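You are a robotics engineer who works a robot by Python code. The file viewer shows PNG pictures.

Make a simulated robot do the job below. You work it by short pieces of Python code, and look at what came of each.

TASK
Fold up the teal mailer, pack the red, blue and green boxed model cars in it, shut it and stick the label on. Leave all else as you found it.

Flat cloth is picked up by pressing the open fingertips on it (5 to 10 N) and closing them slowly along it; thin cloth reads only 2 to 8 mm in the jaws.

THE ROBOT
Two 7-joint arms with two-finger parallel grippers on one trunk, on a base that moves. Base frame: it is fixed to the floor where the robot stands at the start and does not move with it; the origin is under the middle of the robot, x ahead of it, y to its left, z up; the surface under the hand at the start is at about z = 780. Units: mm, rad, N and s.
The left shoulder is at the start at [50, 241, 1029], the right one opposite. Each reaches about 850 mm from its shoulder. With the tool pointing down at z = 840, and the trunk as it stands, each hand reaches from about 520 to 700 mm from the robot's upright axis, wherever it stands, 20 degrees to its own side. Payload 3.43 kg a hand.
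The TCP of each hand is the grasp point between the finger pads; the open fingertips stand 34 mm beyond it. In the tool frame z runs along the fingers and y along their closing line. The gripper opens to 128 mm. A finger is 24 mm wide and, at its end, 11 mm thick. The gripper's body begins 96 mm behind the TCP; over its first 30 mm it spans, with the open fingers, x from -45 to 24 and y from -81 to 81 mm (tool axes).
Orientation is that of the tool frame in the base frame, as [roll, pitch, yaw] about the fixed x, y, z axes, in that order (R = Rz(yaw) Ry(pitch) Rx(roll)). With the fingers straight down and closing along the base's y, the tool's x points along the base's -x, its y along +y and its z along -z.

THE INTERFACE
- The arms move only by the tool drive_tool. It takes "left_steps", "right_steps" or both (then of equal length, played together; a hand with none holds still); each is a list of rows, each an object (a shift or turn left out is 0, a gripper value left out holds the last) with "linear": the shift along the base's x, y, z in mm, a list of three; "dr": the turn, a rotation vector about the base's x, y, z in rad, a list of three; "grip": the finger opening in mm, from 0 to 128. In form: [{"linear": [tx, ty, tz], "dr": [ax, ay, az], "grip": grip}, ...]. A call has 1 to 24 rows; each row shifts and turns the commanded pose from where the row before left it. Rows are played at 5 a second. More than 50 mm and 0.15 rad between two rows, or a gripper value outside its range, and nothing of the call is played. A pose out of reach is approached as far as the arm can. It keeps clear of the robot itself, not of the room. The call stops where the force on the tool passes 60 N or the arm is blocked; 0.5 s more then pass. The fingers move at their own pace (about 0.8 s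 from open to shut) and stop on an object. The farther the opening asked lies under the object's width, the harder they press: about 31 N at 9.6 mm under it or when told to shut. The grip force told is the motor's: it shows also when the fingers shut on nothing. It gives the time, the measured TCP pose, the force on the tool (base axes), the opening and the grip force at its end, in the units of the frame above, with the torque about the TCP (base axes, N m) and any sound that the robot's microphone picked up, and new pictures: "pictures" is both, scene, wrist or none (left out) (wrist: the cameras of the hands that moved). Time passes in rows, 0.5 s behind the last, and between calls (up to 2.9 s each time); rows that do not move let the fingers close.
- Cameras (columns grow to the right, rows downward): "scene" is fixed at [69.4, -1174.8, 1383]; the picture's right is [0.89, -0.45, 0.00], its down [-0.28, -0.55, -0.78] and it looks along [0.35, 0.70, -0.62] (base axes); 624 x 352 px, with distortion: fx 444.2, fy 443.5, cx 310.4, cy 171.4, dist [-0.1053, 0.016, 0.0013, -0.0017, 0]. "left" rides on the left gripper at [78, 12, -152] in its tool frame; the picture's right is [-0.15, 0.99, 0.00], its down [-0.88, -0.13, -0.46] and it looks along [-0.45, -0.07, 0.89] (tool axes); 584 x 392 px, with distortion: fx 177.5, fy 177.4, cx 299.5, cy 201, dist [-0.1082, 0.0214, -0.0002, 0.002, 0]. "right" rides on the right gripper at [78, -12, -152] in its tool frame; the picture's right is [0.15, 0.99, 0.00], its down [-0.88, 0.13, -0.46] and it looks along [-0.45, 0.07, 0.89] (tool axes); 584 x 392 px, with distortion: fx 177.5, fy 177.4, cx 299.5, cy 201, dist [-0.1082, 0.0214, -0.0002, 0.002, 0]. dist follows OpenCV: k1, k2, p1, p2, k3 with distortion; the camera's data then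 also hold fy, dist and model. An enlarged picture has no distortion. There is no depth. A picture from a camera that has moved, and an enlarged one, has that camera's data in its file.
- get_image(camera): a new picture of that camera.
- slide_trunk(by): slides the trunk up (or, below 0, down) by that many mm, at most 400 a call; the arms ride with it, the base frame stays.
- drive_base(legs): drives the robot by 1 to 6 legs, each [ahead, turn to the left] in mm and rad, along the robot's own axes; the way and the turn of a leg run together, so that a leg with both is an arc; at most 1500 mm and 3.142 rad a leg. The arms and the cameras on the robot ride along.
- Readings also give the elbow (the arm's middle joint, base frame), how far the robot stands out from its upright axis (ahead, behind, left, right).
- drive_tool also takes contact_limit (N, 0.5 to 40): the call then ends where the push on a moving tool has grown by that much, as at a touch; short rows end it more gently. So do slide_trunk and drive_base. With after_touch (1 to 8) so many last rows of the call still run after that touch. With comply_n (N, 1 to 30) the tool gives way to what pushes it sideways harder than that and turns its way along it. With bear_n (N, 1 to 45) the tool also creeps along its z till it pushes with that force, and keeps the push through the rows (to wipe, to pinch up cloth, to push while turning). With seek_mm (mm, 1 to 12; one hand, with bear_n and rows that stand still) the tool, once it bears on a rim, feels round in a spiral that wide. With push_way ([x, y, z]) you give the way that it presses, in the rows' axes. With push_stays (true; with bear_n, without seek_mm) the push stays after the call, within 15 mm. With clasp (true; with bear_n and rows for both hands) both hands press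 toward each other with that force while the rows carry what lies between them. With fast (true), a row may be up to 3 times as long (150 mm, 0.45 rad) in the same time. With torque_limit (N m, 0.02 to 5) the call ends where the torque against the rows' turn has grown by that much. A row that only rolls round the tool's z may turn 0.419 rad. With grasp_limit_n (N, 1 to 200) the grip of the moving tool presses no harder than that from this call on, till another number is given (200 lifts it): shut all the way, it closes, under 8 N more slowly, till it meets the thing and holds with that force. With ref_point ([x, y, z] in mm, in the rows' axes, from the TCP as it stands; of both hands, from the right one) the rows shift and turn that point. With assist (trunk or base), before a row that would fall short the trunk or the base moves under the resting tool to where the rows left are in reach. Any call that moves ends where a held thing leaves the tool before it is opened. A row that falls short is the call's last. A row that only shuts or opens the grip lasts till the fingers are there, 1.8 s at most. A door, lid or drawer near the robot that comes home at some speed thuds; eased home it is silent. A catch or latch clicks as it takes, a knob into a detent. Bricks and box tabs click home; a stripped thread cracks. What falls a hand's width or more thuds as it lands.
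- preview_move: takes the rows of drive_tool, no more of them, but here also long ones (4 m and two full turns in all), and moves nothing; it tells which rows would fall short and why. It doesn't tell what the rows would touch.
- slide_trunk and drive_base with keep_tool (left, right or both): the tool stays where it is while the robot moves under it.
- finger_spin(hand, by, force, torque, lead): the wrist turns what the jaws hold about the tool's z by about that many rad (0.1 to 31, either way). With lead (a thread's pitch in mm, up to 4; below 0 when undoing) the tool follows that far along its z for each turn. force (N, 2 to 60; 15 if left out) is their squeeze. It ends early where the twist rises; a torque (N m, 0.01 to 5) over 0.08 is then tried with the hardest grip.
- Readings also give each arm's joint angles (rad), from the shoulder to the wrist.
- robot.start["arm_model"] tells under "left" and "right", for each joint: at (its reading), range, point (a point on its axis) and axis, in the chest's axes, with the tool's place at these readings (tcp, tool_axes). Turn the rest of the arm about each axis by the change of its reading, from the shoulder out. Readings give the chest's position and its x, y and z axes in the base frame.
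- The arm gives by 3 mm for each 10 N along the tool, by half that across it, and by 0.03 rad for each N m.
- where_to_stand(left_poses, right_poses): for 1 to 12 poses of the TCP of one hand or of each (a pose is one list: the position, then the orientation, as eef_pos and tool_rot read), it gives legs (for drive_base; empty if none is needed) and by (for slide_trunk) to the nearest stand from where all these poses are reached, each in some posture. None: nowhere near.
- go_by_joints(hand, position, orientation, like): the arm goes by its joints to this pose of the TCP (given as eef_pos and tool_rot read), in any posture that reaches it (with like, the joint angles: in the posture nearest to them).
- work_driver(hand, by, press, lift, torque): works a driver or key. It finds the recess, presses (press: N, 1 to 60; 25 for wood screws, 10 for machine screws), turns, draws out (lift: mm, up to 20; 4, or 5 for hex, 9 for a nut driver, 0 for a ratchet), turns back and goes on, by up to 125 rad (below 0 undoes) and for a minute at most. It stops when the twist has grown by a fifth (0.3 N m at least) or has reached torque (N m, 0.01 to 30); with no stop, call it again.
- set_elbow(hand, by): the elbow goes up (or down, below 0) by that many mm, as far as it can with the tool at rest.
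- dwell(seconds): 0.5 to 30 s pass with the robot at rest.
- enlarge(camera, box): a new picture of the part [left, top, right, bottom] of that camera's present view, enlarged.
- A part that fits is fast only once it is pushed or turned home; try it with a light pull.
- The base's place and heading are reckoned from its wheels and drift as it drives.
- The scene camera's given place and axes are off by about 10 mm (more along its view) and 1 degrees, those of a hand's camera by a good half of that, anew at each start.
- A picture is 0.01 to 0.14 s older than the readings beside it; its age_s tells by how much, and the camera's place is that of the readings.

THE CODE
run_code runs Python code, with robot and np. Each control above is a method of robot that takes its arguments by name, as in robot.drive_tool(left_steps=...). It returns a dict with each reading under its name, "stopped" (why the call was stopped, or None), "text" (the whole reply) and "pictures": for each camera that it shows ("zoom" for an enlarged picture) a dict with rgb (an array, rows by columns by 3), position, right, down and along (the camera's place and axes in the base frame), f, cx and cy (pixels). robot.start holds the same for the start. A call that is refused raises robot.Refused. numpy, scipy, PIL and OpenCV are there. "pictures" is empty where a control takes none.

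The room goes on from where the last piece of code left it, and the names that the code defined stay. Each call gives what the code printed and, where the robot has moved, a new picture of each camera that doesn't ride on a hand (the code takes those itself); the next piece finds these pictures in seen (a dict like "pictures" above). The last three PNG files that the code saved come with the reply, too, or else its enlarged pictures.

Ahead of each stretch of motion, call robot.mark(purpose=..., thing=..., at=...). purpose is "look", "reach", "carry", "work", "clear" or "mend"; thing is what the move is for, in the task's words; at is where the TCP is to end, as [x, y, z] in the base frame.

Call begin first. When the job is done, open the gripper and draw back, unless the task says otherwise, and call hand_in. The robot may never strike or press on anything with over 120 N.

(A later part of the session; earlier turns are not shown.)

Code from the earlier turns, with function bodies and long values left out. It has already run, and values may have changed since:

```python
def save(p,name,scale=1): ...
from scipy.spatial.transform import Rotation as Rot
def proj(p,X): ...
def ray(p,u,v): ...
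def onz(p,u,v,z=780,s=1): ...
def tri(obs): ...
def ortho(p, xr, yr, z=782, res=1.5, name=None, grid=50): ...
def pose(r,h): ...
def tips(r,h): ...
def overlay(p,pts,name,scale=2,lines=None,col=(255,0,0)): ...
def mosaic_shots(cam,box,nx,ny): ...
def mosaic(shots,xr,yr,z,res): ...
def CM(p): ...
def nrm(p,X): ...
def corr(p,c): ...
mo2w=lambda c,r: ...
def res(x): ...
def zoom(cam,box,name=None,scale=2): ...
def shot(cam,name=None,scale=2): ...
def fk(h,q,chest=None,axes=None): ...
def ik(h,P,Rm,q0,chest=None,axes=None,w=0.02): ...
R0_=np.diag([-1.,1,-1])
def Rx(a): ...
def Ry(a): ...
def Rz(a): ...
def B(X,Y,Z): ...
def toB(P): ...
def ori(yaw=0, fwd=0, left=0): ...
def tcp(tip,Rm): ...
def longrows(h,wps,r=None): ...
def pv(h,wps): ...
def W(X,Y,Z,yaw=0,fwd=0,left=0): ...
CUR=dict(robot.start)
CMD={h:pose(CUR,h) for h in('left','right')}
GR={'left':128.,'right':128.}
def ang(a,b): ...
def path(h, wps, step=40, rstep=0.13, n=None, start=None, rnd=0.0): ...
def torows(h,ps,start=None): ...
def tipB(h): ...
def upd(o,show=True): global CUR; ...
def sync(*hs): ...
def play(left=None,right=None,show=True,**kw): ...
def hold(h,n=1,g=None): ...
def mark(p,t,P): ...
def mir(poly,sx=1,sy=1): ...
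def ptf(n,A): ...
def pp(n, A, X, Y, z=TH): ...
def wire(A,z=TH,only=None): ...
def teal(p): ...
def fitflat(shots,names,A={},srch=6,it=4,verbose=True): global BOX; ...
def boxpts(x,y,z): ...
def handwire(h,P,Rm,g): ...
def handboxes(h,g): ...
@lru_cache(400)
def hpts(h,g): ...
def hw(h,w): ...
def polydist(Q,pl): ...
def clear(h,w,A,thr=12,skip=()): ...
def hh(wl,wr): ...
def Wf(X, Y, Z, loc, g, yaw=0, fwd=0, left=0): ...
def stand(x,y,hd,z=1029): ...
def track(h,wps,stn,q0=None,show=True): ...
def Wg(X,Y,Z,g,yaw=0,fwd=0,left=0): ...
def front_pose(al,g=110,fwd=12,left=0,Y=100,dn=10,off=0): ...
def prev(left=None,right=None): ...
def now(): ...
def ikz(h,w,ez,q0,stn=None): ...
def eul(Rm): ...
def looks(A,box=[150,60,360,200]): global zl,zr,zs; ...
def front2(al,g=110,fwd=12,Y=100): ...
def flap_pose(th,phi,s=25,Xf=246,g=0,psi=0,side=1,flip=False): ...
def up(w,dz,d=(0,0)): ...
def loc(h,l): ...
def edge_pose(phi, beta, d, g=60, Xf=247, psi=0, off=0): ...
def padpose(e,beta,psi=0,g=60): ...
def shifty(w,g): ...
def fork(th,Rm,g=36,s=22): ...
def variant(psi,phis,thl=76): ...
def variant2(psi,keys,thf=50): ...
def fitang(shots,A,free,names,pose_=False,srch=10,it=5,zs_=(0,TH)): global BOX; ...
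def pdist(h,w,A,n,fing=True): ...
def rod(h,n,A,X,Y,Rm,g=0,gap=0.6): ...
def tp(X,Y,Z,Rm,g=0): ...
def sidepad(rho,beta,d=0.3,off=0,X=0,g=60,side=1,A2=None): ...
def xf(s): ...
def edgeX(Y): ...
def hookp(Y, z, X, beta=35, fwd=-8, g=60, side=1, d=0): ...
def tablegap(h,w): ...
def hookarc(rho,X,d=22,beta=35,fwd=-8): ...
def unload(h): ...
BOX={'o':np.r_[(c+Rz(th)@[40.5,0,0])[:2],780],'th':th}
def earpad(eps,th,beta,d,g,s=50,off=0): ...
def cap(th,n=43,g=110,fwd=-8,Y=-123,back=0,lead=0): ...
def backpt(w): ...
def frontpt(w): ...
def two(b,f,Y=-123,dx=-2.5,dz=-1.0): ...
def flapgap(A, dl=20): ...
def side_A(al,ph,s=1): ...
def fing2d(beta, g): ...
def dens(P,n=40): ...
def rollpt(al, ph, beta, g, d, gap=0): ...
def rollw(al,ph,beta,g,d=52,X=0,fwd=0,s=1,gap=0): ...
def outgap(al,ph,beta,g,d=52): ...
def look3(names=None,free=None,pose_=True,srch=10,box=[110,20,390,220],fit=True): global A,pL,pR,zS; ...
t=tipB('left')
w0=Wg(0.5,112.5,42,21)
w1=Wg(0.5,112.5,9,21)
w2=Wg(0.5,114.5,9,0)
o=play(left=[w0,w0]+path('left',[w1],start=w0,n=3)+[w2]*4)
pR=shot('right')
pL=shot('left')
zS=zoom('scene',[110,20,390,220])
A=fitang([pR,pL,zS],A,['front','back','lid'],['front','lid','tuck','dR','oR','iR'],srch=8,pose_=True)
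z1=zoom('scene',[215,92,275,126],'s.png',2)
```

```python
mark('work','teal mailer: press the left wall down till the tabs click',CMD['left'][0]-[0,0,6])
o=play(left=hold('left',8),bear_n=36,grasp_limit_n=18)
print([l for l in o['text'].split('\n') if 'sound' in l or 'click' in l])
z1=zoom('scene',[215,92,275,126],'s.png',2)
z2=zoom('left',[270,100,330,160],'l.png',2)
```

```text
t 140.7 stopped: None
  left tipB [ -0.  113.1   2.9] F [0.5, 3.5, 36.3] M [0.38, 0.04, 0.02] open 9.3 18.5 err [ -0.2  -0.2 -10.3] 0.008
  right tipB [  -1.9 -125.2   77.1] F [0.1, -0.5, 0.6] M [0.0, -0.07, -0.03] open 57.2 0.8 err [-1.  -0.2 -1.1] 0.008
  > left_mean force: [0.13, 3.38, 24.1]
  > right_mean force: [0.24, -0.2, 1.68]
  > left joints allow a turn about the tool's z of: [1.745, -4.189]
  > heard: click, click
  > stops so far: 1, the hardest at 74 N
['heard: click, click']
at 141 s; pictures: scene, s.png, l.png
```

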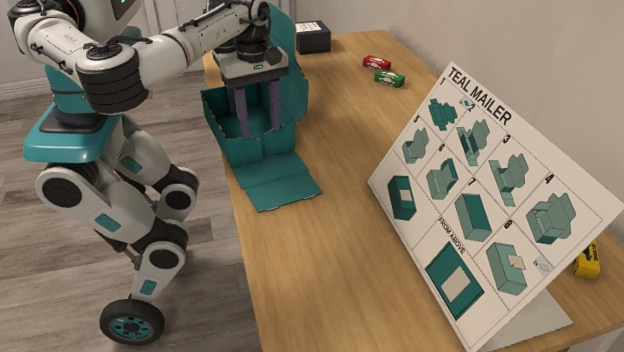

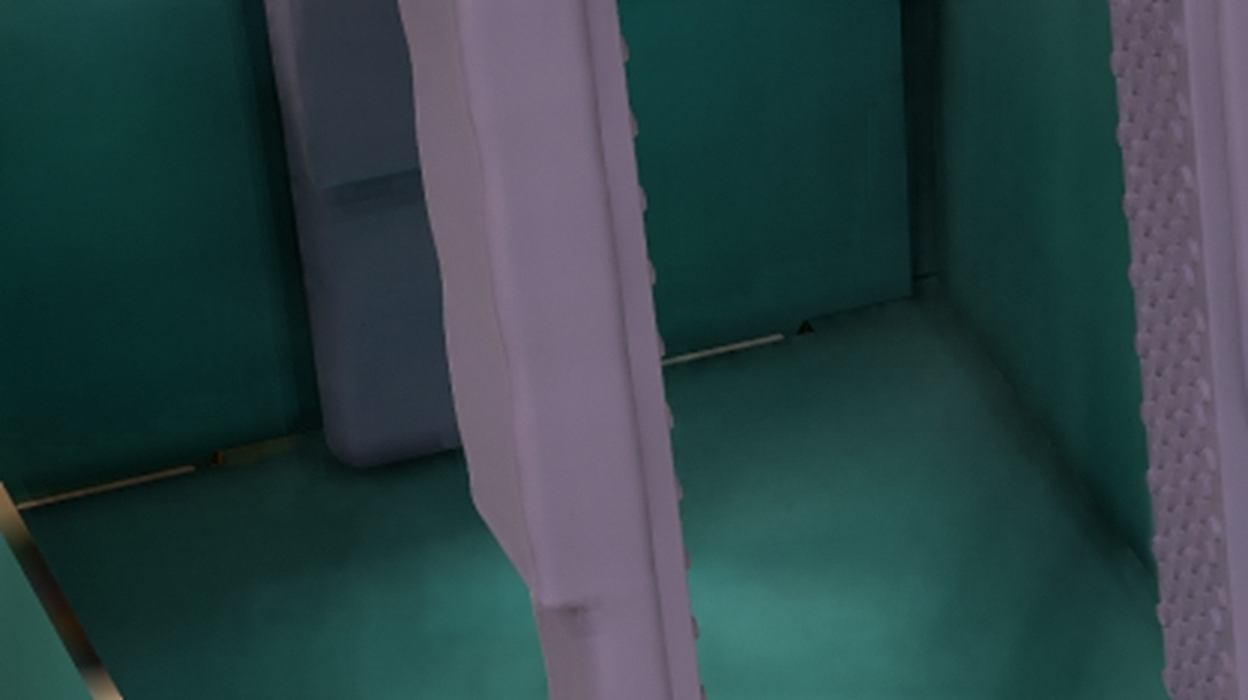

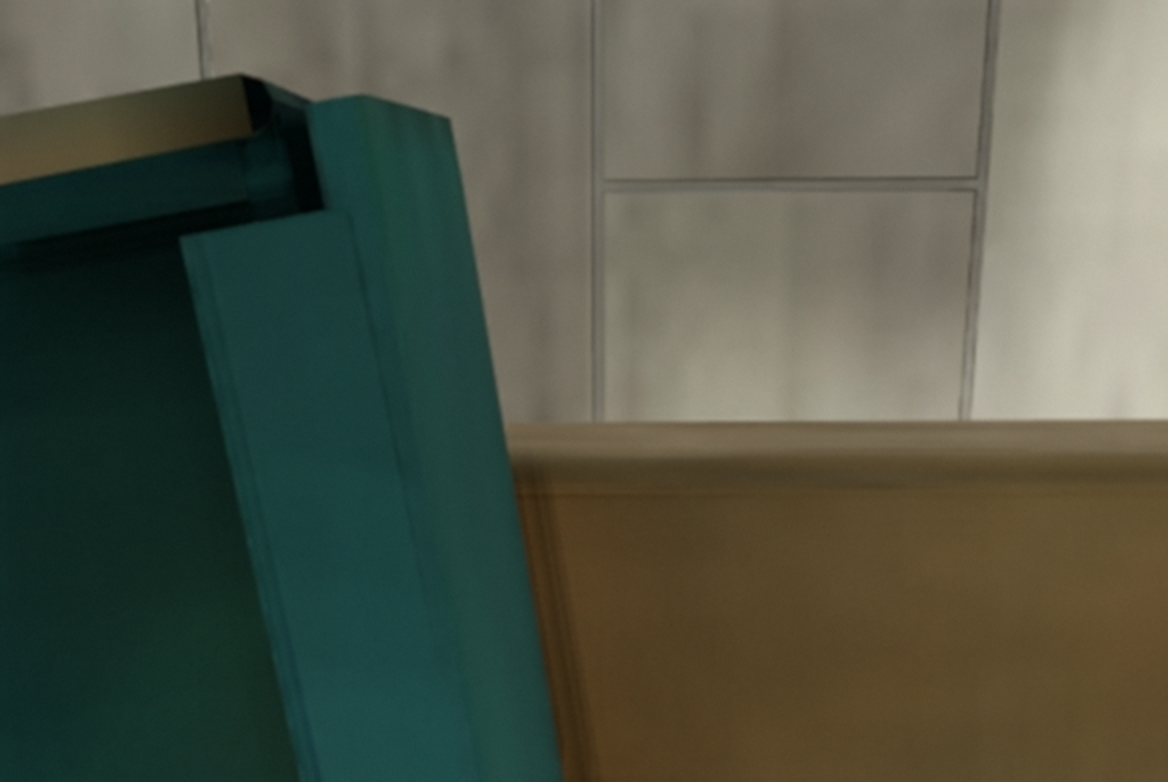

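```python
pR=shot('right');pL=shot('left');zS=zoom('scene',[110,20,390,220])
A=fitang([pR,pL,zS],A,['front','back','lid'],['front','lid','tuck','dR','oR','iR'],srch=6,pose_=True)
print(tipB('left'),tipB('right'))
BOX0=dict(BOX)
PL,RL=pose(CUR,'left');relP=toB(PL);relR=Rz(BOX['th']).T@RL
print(relP,Rot.from_matrix(relR@R0_.T).as_rotvec()*57.3)
unload('left');cL=CMD['left']
r0=Wg(-6,-127,104,57,90);r1=Wg(-15,-185,140,40,80,0,5)
BOX={'o':np.array([398.,-228,780]),'th':-10.5};BOX1=dict(BOX)
def Lat(dz): return (B(*relP)+[0,0,dz],Rz(BOX['th'])@ori(0,0,0)*0+ori(0,0,0),0)
LIFT=46
l0=(PL+[0,0,3],RL,0);l1=(PL+[4,2,LIFT],RL,0);l2=Lat(LIFT)
hkR=up(rollw(0,0,35,0,d=66,fwd=-5,s=-1),LIFT,(0,-14))
preR=(hkR[0]-40*hkR[1][:,2]+Rz(BOX['th'])@np.array([0,-10,0]),hkR[1],0)
r2=Wg(-25,-310,125,0,25,-3,25)
pr=path('right',[r0,r1,r2,preR],step=42,rstep=0.14)
pl=path('left',[l0],n=3);pl+=[l0]+path('left',[l1],start=l0,n=3);pl+=path('left',[l2],start=l1,n=7)
print(len(pr),len(pl),tipB('left'),toB(preR[0]+34*preR[1][:,2]),toB(hkR[0]+34*hkR[1][:,2]))
N=max(len(pr),len(pl))
for i in range(N):
    wl_=pl[min(i,len(pl)-1)];wr_=pr[min(i,len(pr)-1)]
    Rb=wl_[1]@relR.T;th=np.degrees(np.arctan2(Rb[1,0],Rb[0,0]));BOX={'o':wl_[0]-Rz(th)@relP,'th':th}
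    if i<3: BOX=dict(BOX0)
    print(i,toB(wr_[0]+34*wr_[1][:,2]).round(),clear('right',wr_,A,thr=20))
BOX=dict(BOX1)
prev(left=pl,right=pr)
track('right',[r2,preR,hkR],now())
```

```text
198 pts med 0.54 {'front': 86.9, 'back': 86.1, 'dL': 20.4, 'lid': 2.3, 'tuck': 0.0, 'dR': 1.0, 'beL': 90.0, 'feL': 90.0, 'oL': 90.0, 'iL': 90.0, 'beR': 85.0, 'feR': 79.5, 'sL': 90.0} {'o': array([ 328.4, -262. ,  780. ]), 'th': np.float64(-1.7700985563124305)}
[ -0.5 115.2   2.9] [  -0.9 -123.1   77.1]
[ -0.7 115.4  36.9] [-0.4 -0.2  0.4]
14 14 [-80.2  67.7   2.9] [   3.5 -322.9   50.2] [  -0.  -290.    17.5]
0 [  -8. -139.  111.] {}
1 [ -13. -173.  132.] {}
2 [ -15. -191.  139.] {}
3 [ -14. -201.  134.] {}
4 [ -14. -211.  117.] {}
5 [ -14. -222.  101.] {}
6 [ -14. -232.   85.] {}
7 [ -16. -247.   83.] {}
8 [ -17. -262.   82.] {}
9 [ -17. -278.   80.] {}
10 [ -15. -292.   72.] {}
11 [  -8. -302.   49.] {}
12 [  -1. -313.   27.] {}
13 [   7. -323.    4.] {}
14 rows: every row is in reach
  q [1.55, 1.01, -1.41, 1.12, 1.94, -1.77, -0.47] err 0.0 0.0 elbow [ 232. -493.   -1.] wrist [ 531. -480.   33.]
  q [1.41, 0.71, -1.42, 0.46, 1.99, -1.83, -0.44] err 0.1 0.0 elbow [ 294. -429.  -37.] wrist [ 578. -524.  -66.]
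  q [1.32, 0.8, -1.41, 0.73, 2.03, -1.7, -0.31] err 0.0 0.0 elbow [ 274. -449.  -54.] wrist [ 568. -493.  -99.]
at 141 s; pictures: scene, 390_zoom.png
```

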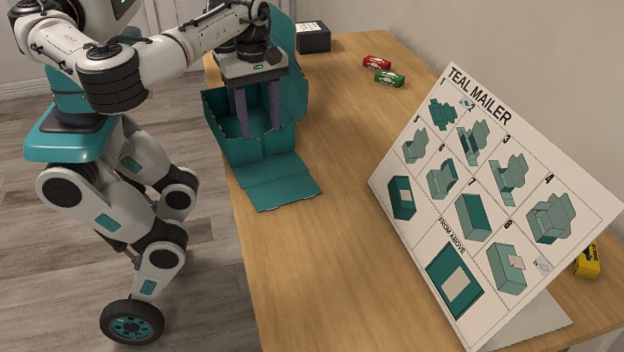

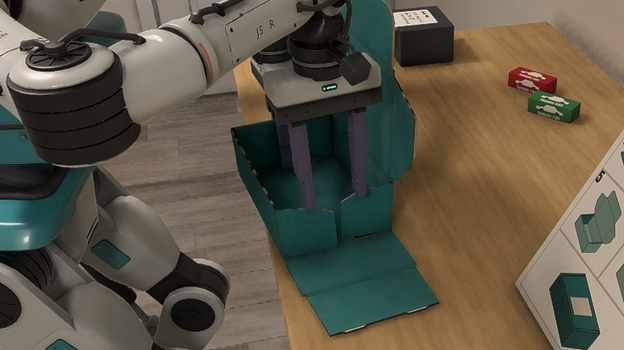

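```python
mark('carry','teal mailer: lift it so the right wall can be reached from below',pl[-1][0])
o=play(left=pl,right=pr,grasp_limit_n=28)
BOX={'o':BOX1['o']+[0,0,LIFT],'th':BOX1['th']}
look3(fit=False,box=[120,10,420,220])
print(tipB('left'),tipB('right'))
```

```text
t 144.1 stopped: None
  left tipB [ -0.4 117.6  52.7] F [-0.9, -0.3, -1.0] M [0.13, 0.0, 0.02] open 8.6 31.4 err [0.7 1.9 3.8] 0.008
  right tipB [   4.  -325.7   50.1] F [0.8, 0.2, 0.6] M [-0.04, 0.0, -0.01] open 0.0 22.2 err [ 0.  -3.1 -0.2] 0.007
  > left joints allow a turn about the tool's z of: [1.396, -5.061]
  > right joints allow a turn about the tool's z of: [3.491, -2.443]
  > stops so far: 1, the hardest at 74 N
[ -0.4 117.6   6.7] [   4.  -325.7    4.1]
at 144 s; pictures: scene, r.png, l.png, s.png
```

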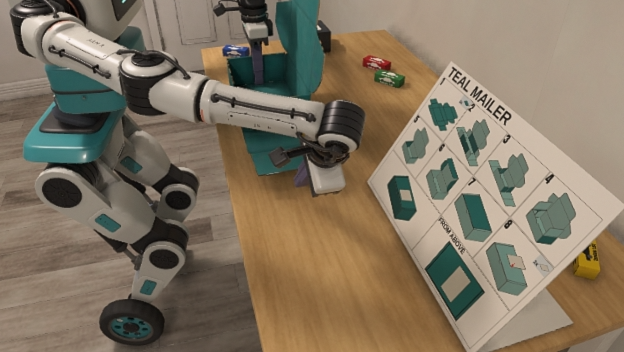

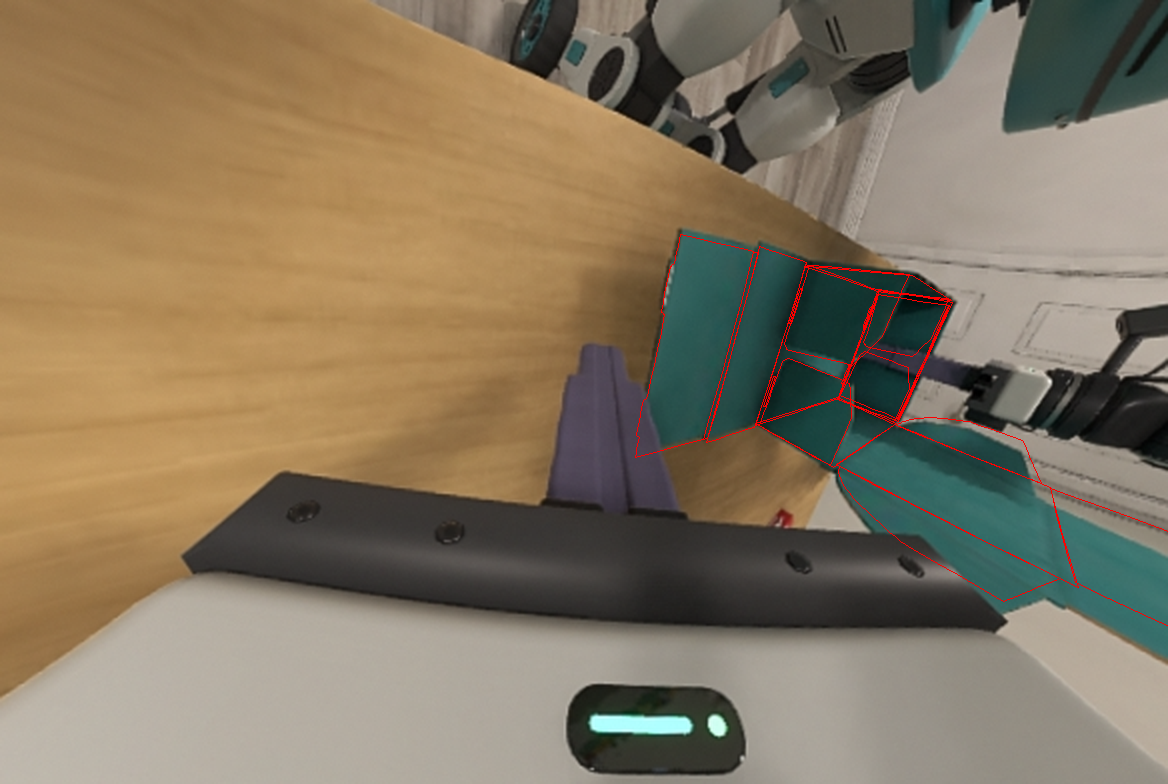

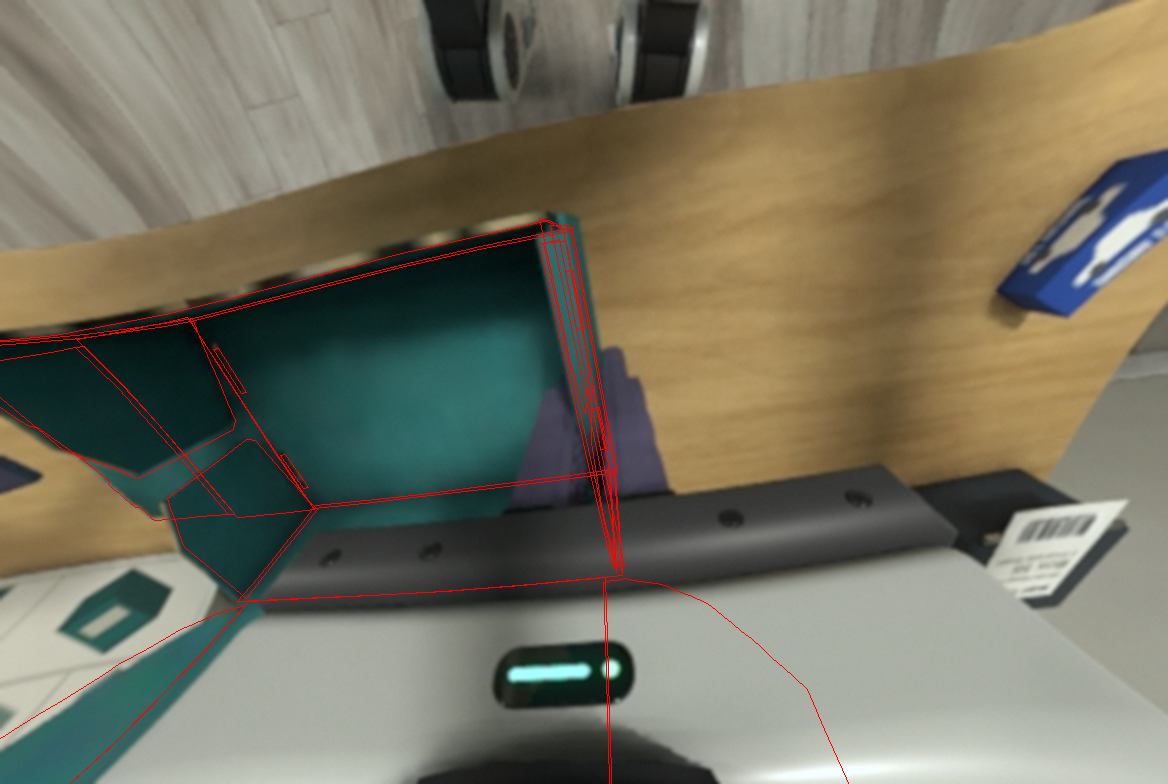

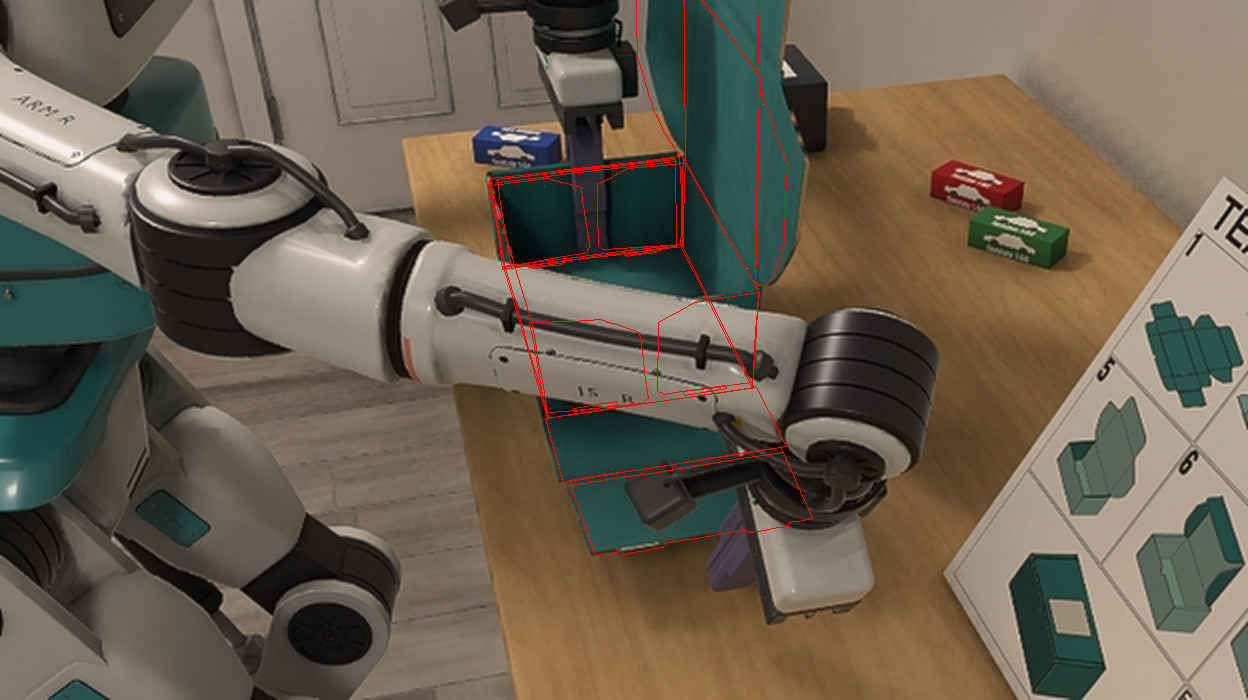

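```python
A=fitang([pR,pL,zS],A,['front','back','lid','oR'],['front','lid','tuck','dR','oR','iR'],srch=10,pose_=True)
BOX={'o':BOX['o']-[0,0,LIFT],'th':BOX['th']}
A3={**A,'dL':0}
print('gap to right dust flap',flapgap({**A},A['dR']+2))
pr=path('right',[up(rollw(0,0,35,0,d=62,fwd=-5,s=-1),LIFT,(0,-10))],n=3)
keys=[(3,0,35,0,62,-5,42),(12,0,35,0,60,-5,26),(22,0,35,0,59,-5,10),(31,0,35,0,58,-4,0),(42,0,35,0,56,-3,0),(54,0,35,0,55,-2,0),(66,0,35,20,54,0,0),(78,0,35,48,53,0,0),(90,0,35,76,52,0,0),(90,20,33,76,52,0,0),(90,40,31,76,52,0,0)]
wr=[up(rollw(al,ph,be,g,d=d,fwd=fw,s=-1),dz) for al,ph,be,g,d,fw,dz in keys]
pr+=wr[:4]+path('right',wr[4:],start=wr[3],step=20)
Lc=CMD['left']
pl=hold('left',3)+[(Lc[0]+[0,0,dz-LIFT],Lc[1],0) for dz in (42,26,10,-2,-8)]
print(min(toB(hw('right',w)[0])[:,2].min() for w in pr))
if prev(left=pl,right=pr):
    mark('work','teal mailer: right side wall up',pr[-1][0])
    o=play(left=pl,right=pr)
A.update(side_A(90,40,-1));A['feR']=90;A['beR']=90
look3(['front','lid','tuck','dR','dL','oL','oR','iR'],['front','back','lid','oR','iR'],box=[120,10,420,220])
```

```text
159 pts med 0.41 {'front': 87.9, 'back': 85.3, 'dL': 20.4, 'lid': -3.3, 'tuck': 0.0, 'dR': 1.0, 'beL': 90.0, 'feL': 90.0, 'oL': 90.0, 'iL': 90.0, 'beR': 85.0, 'feR': 79.5, 'sL': 90.0, 'oR': -0.8} {'o': array([ 397.1, -225.7,  826. ]), 'th': np.float64(-10.96910061137273)}
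gap to right dust flap 8.2
4.799446627761085
16 rows: every row is in reach
t 147.8 stopped: None
  left tipB [  0.6 116.1   2.7] F [-1.5, 3.0, 11.1] M [-0.28, -0.55, 0.1] open 8.6 31.2 err [1.4 2.8 7.8] 0.009
  right tipB [  -0.1 -125.9  103.2] F [-0.9, -2.9, -0.4] M [-0.02, -0.03, 0.04] open 75.4 0.0 err [-0.7 -1.7 -3. ] 0.007
  > left joints allow a turn about the tool's z of: [1.396, -4.887]
  > right joints allow a turn about the tool's z of: [2.618, -3.491]
  > stops so far: 1, the hardest at 74 N
197 pts med 0.55 {'front': 85.3, 'back': 82.3, 'dL': 20.4, 'lid': 2.4, 'tuck': 0.0, 'dR': 1.0, 'beL': 90.0, 'feL': 90.0, 'oL': 90.0, 'iL': 90.0, 'beR': 90.0, 'feR': 90.0, 'sL': 90.0, 'oR': 89.7, 'sR': 20.0, 'iR': 20.0} {'o': array([ 397.2, -228. ,  780. ]), 'th': np.float64(-10.763465409063858)}
at 148 s; pictures: scene, r.png, l.png, s.png
```

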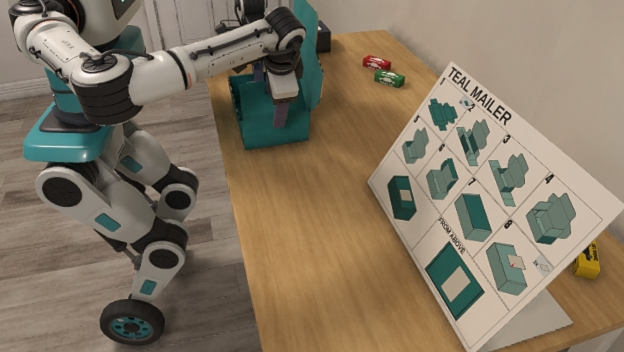

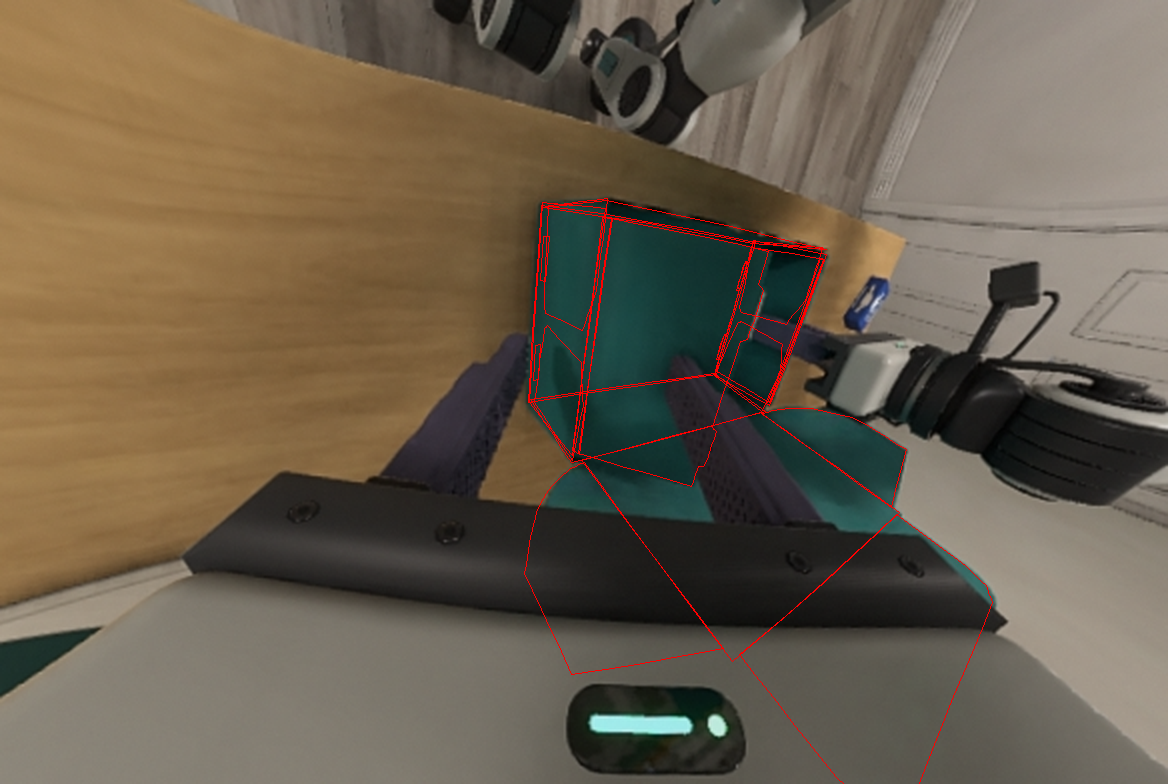

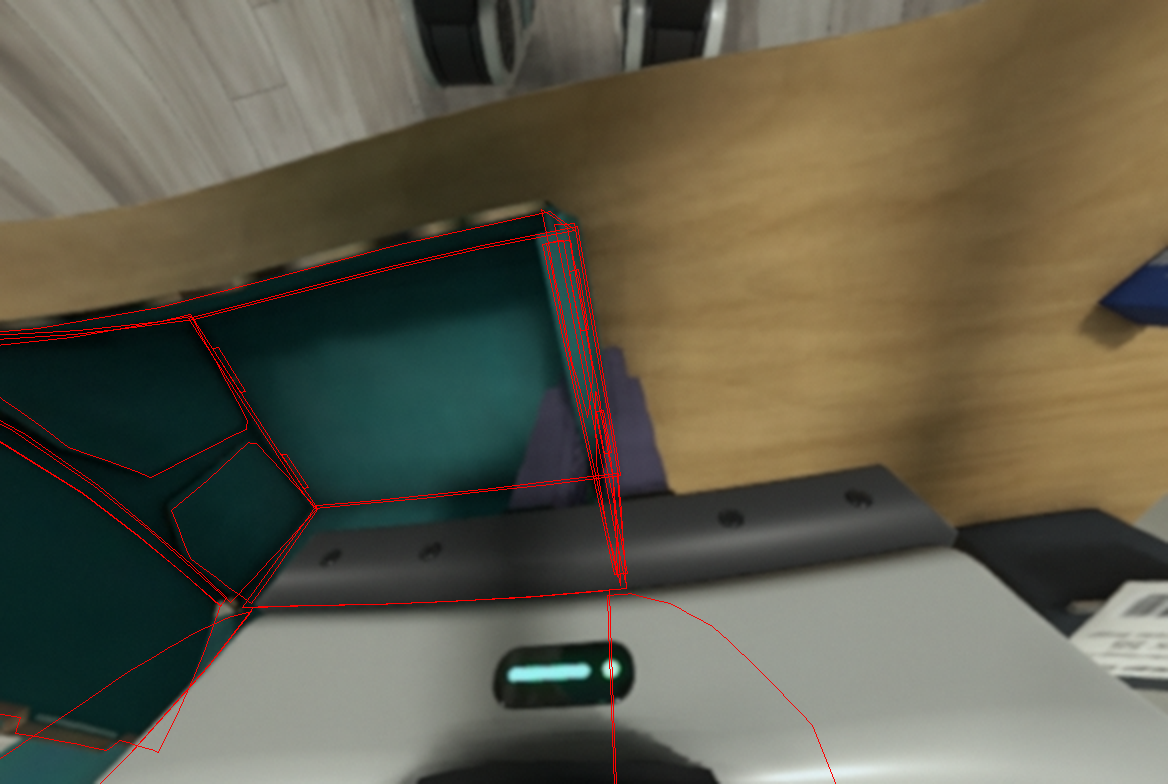

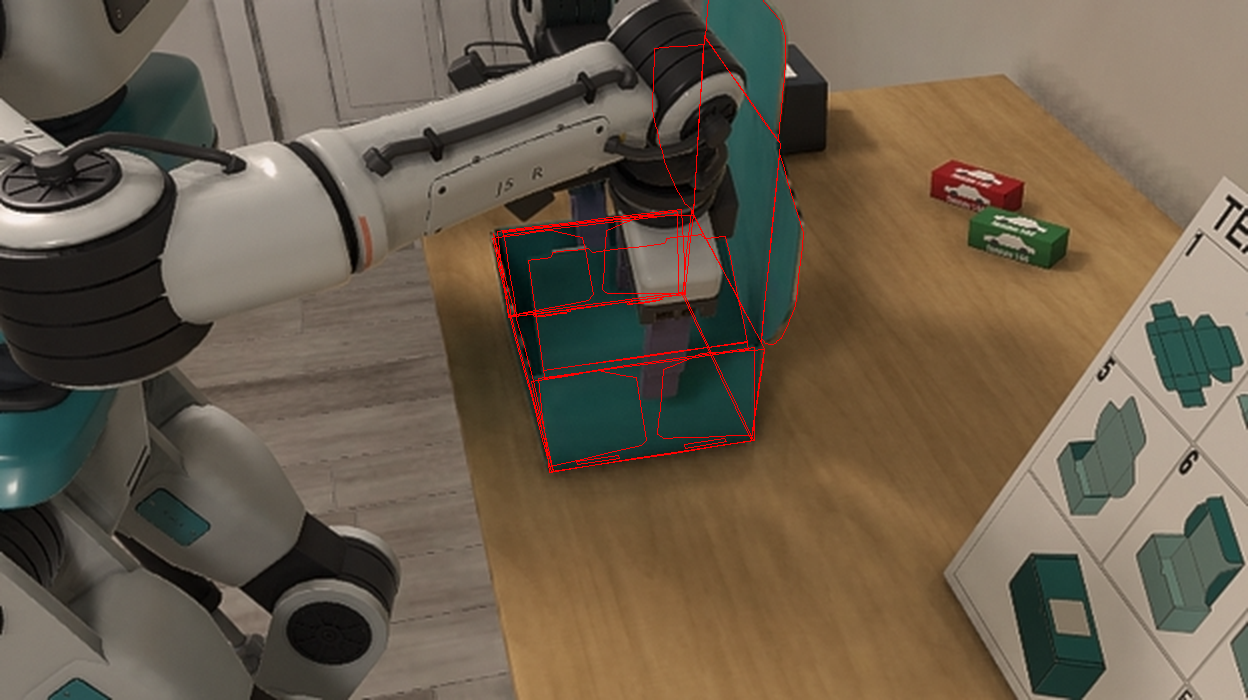

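```python
cor=Rz(BOX['th'])@np.array([0,1.2,2.5])
def C(w,c=cor): return (w[0]+c,)+tuple(w[1:])
keys=[(90,55,28,76),(90,70,25,72),(90,85,20,66),(90,100,15,61),(90,115,10,55),(90,130,5,48),(90,145,2,40)]
wr=[C(rollw(*k,s=-1)) for k in keys]
w8=C(Wg(0,-105.5,26,35));w9=C(Wg(0,-106.8,11,32))
for k,w in zip(keys,wr): print(k,outgap(*k)[1],clear('right',w,{**A,**side_A(k[0],k[1],-1)},thr=10),hh((*CMD['left'],20),w))
pr=path('right',wr,n=11)+[w8,w9]
Lc=CMD['left'];Lo=(pose(CUR,'left')[0]+[0,0,2],Lc[1],24)
pl=hold('left',10)+[(Lc[0]+[0,0,4],Lc[1],0),Lo,Lo]
if prev(left=pl,right=pr):
    mark('work','teal mailer: roll the right inner wall over the ears',pr[-1][0])
    o=play(left=pl,right=pr)
A.update(side_A(90,162,-1))
look3(['front','lid','tuck','dR','dL','oL','oR'],['front','back','lid','oR'],box=[120,10,420,220])
z=zoom('right',[200,90,380,270],'r.png',2)
```

```text
(90, 55, 28, 76) 26.4 {'iR': ('tip+', 1.4)} (118, 'body', 'tip+')
(90, 70, 25, 72) 17.2 {'iR': ('tip+', 1.9)} (111, 'body', 'tip+')
(90, 85, 20, 66) 10.2 {'oR': ('tip-', 9.0), 'iR': ('tip+', 2.4)} (110, 'body', 'tip+')
(90, 100, 15, 61) 6.4 {'feR': ('tip-', 8.5), 'beR': ('tip-', 8.5), 'oR': ('tip-', 5.2), 'sR': ('tip-', 10.0), 'iR': ('tip+', 2.7)} (111, 'body', 'fin+')
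(90, 115, 10, 55) 4.1 {'feR': ('tip-', 6.2), 'beR': ('tip-', 6.2), 'oR': ('tip-', 2.9), 'sR': ('tip-', 7.7), 'iR': ('tip+', 2.8)} (106, 'body', 'body')
(90, 130, 5, 48) 3.2 {'feR': ('tip-', 5.3), 'beR': ('tip-', 5.3), 'oR': ('tip-', 2.0), 'sR': ('tip-', 5.8), 'iR': ('tip+', 2.7)} (94, 'body', 'body')
(90, 145, 2, 40) 3.6 {'feR': ('tip-', 5.7), 'beR': ('tip-', 5.7), 'oR': ('tip-', 2.4), 'sR': ('tip-', 5.0), 'iR': ('tip+', 2.4)} (90, 'body', 'body')
13 rows: every row is in reach
t 150.7 stopped: None
  left tipB [ -0.3 120.6   6.4] F [0.0, 0.0, -0.3] M [-0.03, 0.0, -0.01] open 23.7 0.1 err [-0.2  2.1  1.7] 0.005
  right tipB [   2.4 -105.3   12.2] F [0.7, 0.0, 1.2] M [0.07, 0.0, 0.02] open 32.1 0.6 err [ 2.3 -0.1 -1.3] 0.002
  > left joints allow a turn about the tool's z of: [1.396, -4.887]
  > right joints allow a turn about the tool's z of: [2.094, -3.84]
  > stops so far: 1, the hardest at 74 N
224 pts med 0.56 {'front': 86.1, 'back': 87.4, 'dL': 20.4, 'lid': -2.7, 'tuck': 0.0, 'dR': 1.0, 'beL': 90.0, 'feL': 90.0, 'oL': 90.0, 'iL': 90.0, 'beR': 90.0, 'feR': 90.0, 'sL': 90.0, 'oR': 91.2, 'sR': 81.0, 'iR': 81.0} {'o': array([ 398. , -227.3,  780. ]), 'th': np.float64(-10.435312991642517)}
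at 151 s; pictures: scene, l.png, s.png, r.png
```

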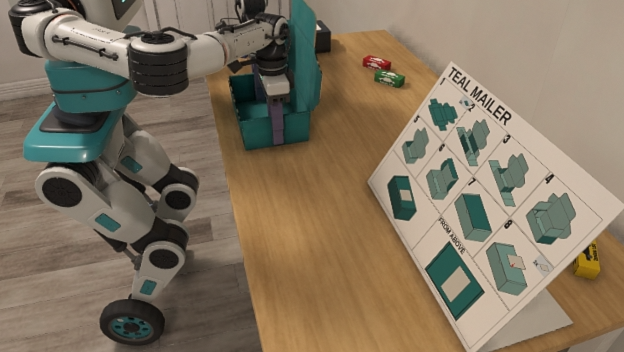

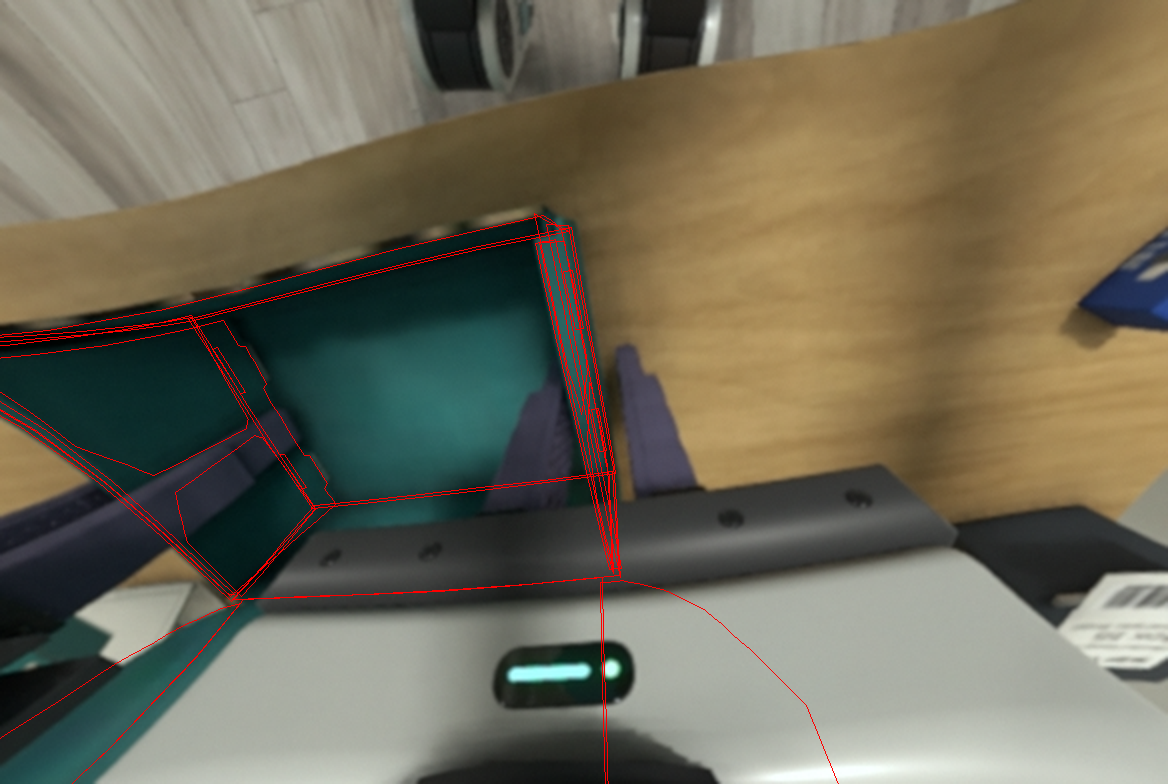

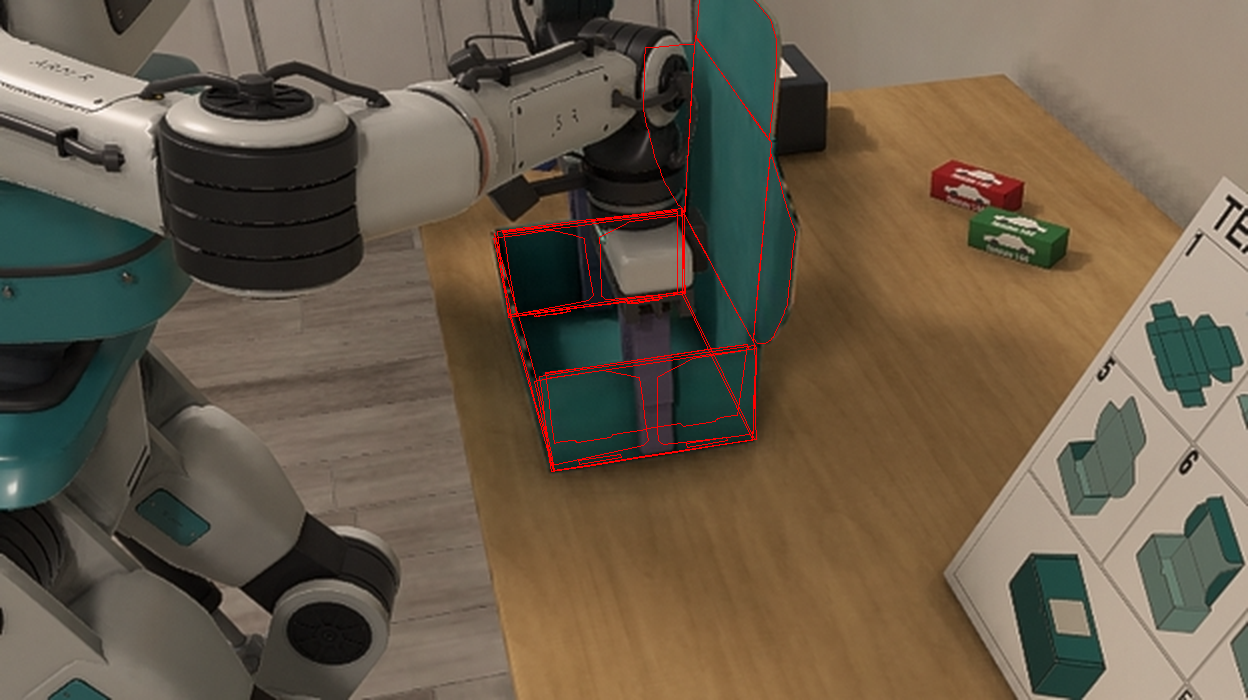

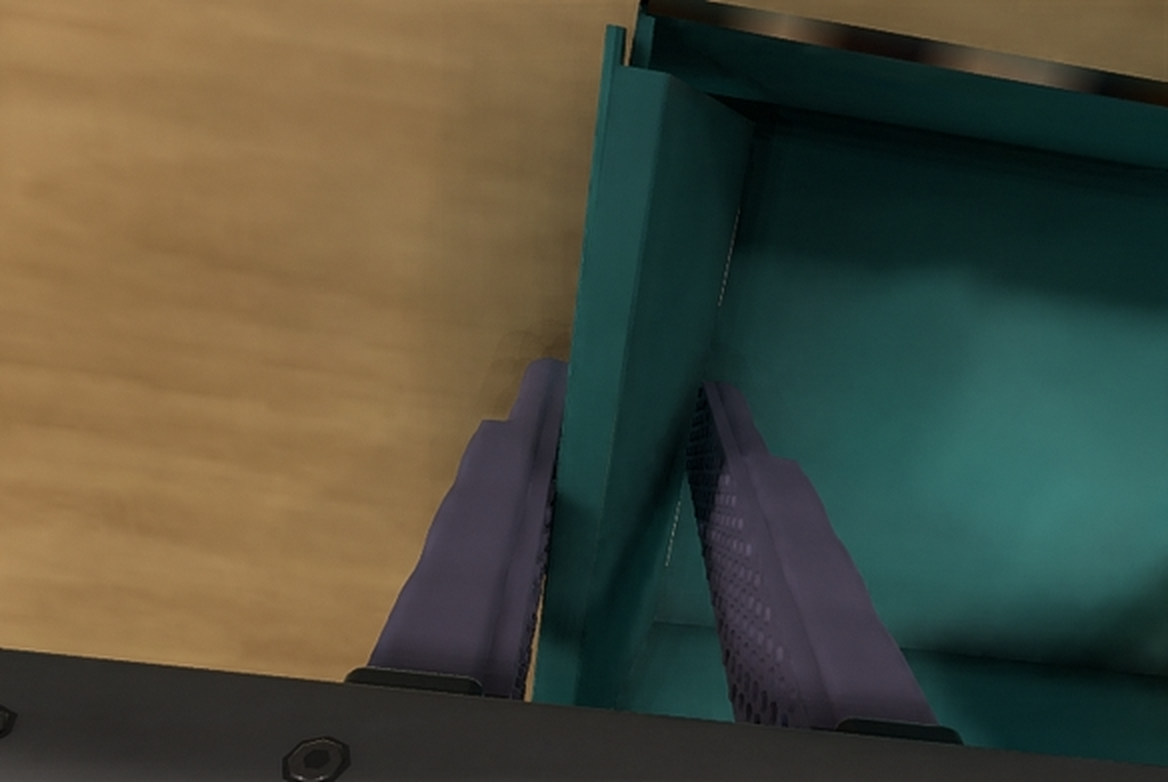

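```python
err=Rz(BOX['th']).T@(pose(CUR,'right')[0]-CMD['right'][0])
pr=[Wg(-err[0],-121.4+max(g,8.8)/2-err[1],12.8-err[2],g) for g in (27,22,17,12,6,0,0,0)]
pl=path('left',[Wg(-2,119,112,40)],n=4)
if prev(left=pl,right=pr):
    mark('work','teal mailer: press the right inner wall against the ears',pr[-1][0])
    o=play(left=pl,right=pr,grasp_limit_n=200)
z=zoom('right',[200,90,380,270],'r.png',2)
pL=shot('left','l.png')
zS=zoom('scene',[200,20,420,145],'s.png',2)
```

```text
8 rows: every row is in reach
t 153.2 stopped: None
  left tipB [ -4.5 121.5 116.6] F [-0.3, -0.3, -0.8] M [0.0, -0.02, 0.01] open 39.8 0.1 err [-1.7  2.8  4.6] 0.008
  right tipB [  -3.3 -118.3   13.1] F [1.0, -0.3, 3.6] M [0.0, 0.31, -0.01] open 8.6 26.0 err [-1.  -0.8 -1. ] 0.007
  > left_mean force: [0.04, 0.07, 0.09]
  > right_mean force: [1.16, 0.43, 3.51]
  > left joints allow a turn about the tool's z of: [1.396, -5.061]
  > right joints allow a turn about the tool's z of: [2.094, -3.665]
  > stops so far: 1, the hardest at 74 N
at 153 s; pictures: scene, r.png, l.png, s.png
```

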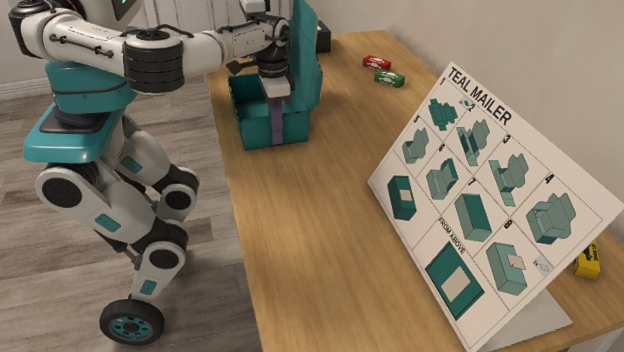

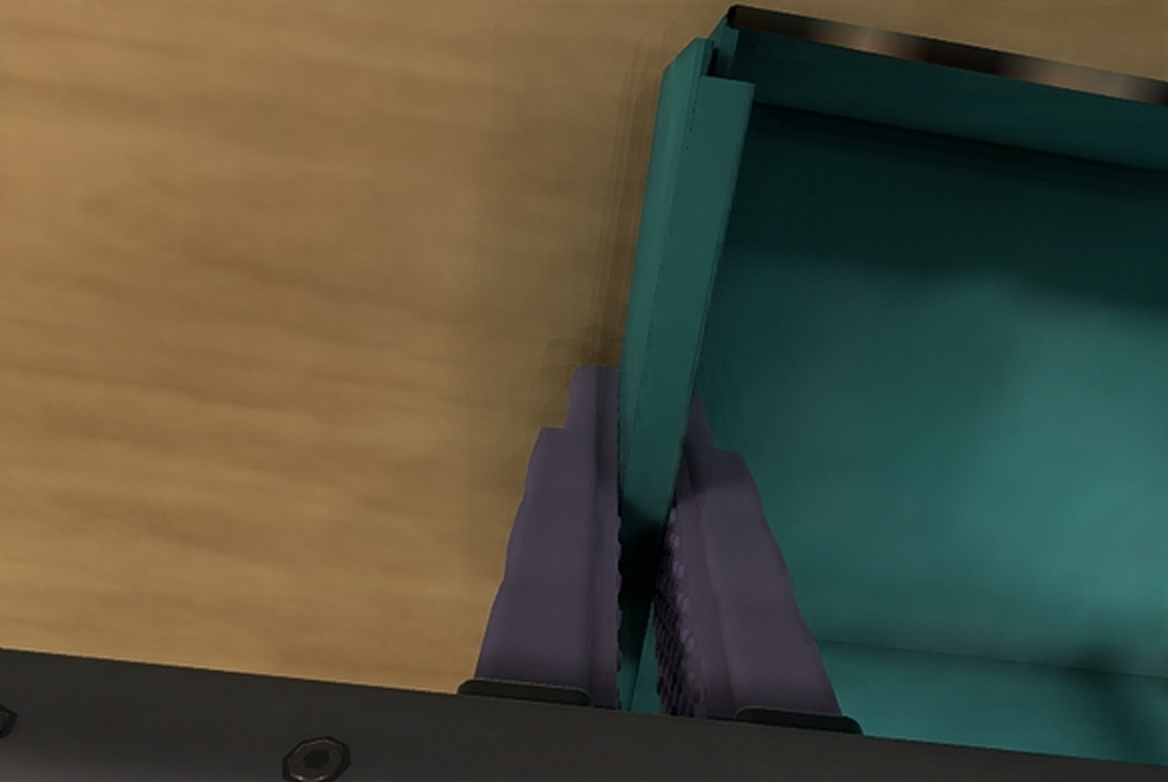

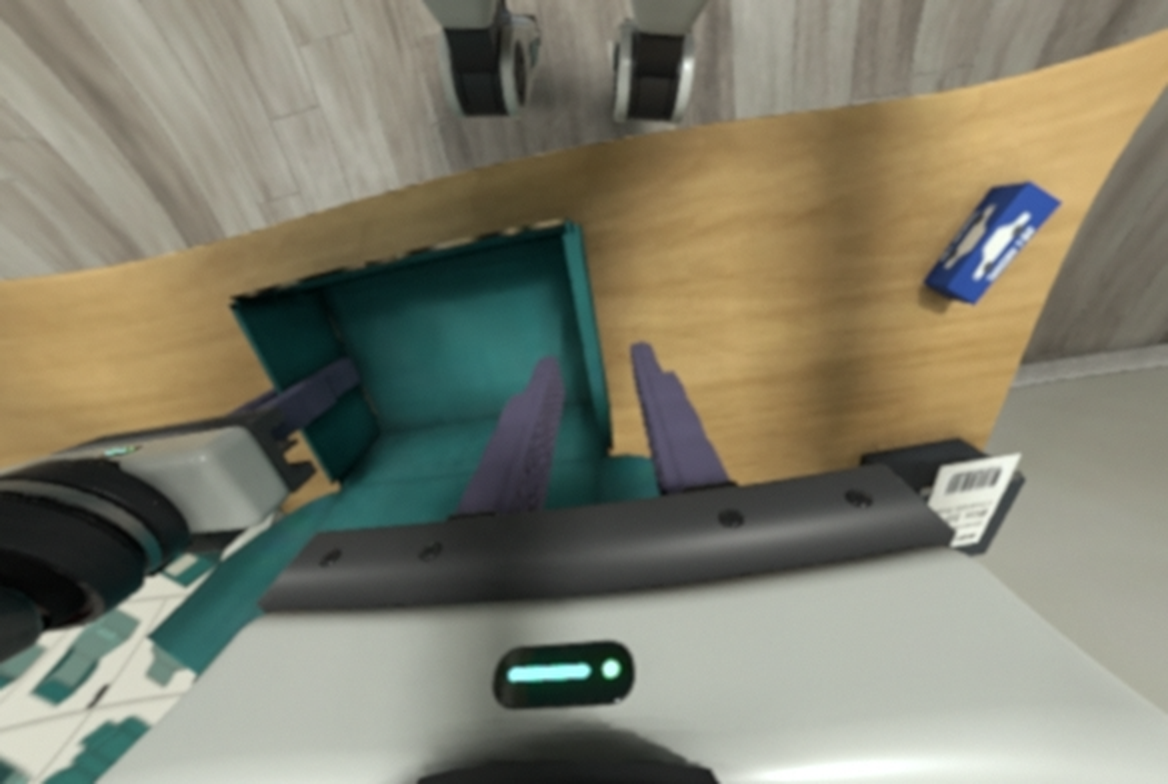

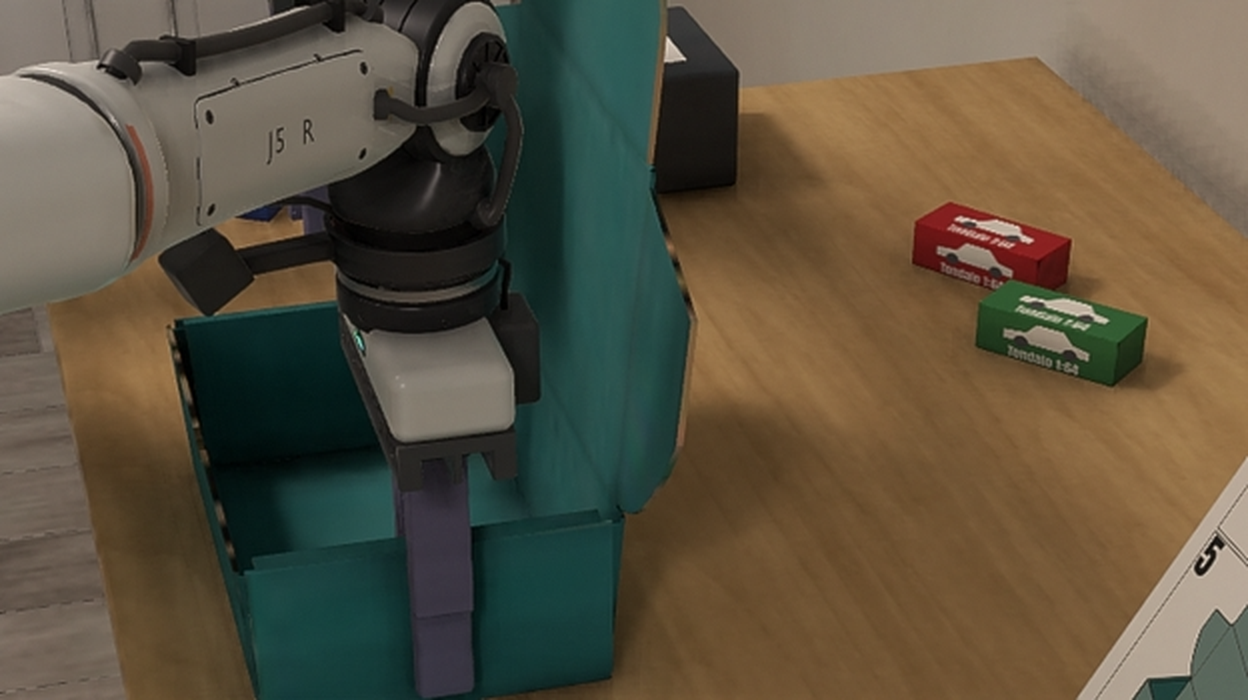

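```python
mark('work','teal mailer: press the right wall down till the tabs click',CMD['right'][0]-[0,0,10])
o=play(right=hold('right',8),bear_n=34,grasp_limit_n=18)
zb=zoom('left',[440,70,560,190],'l.png',2)
zl=zoom('left',[110,130,230,250],'l2.png',2)
zc=zoom('scene',[350,45,415,95],'s.png',2)
```

```text
t 155.2 stopped: None
  left tipB [ -6.1 120.5 116.5] F [-0.3, 0.6, 0.4] M [0.02, -0.01, 0.01] open 39.8 0.0 err [-3.5  2.1  4.5] 0.007
  right tipB [   0.  -116.6    2.8] F [-4.4, -1.4, 32.8] M [0.03, 0.07, -0.01] open 9.1 17.7 err [  1.9   0.4 -11.3] 0.018
  > left_mean force: [-0.06, 0.06, -0.03]
  > right_mean force: [-3.08, -0.78, 23.68]
  > right joints allow a turn about the tool's z of: [2.094, -3.665]
  > heard: click, click
  > stops so far: 1, the hardest at 74 N
at 155 s; pictures: scene, l.png, l2.png, s.png
```

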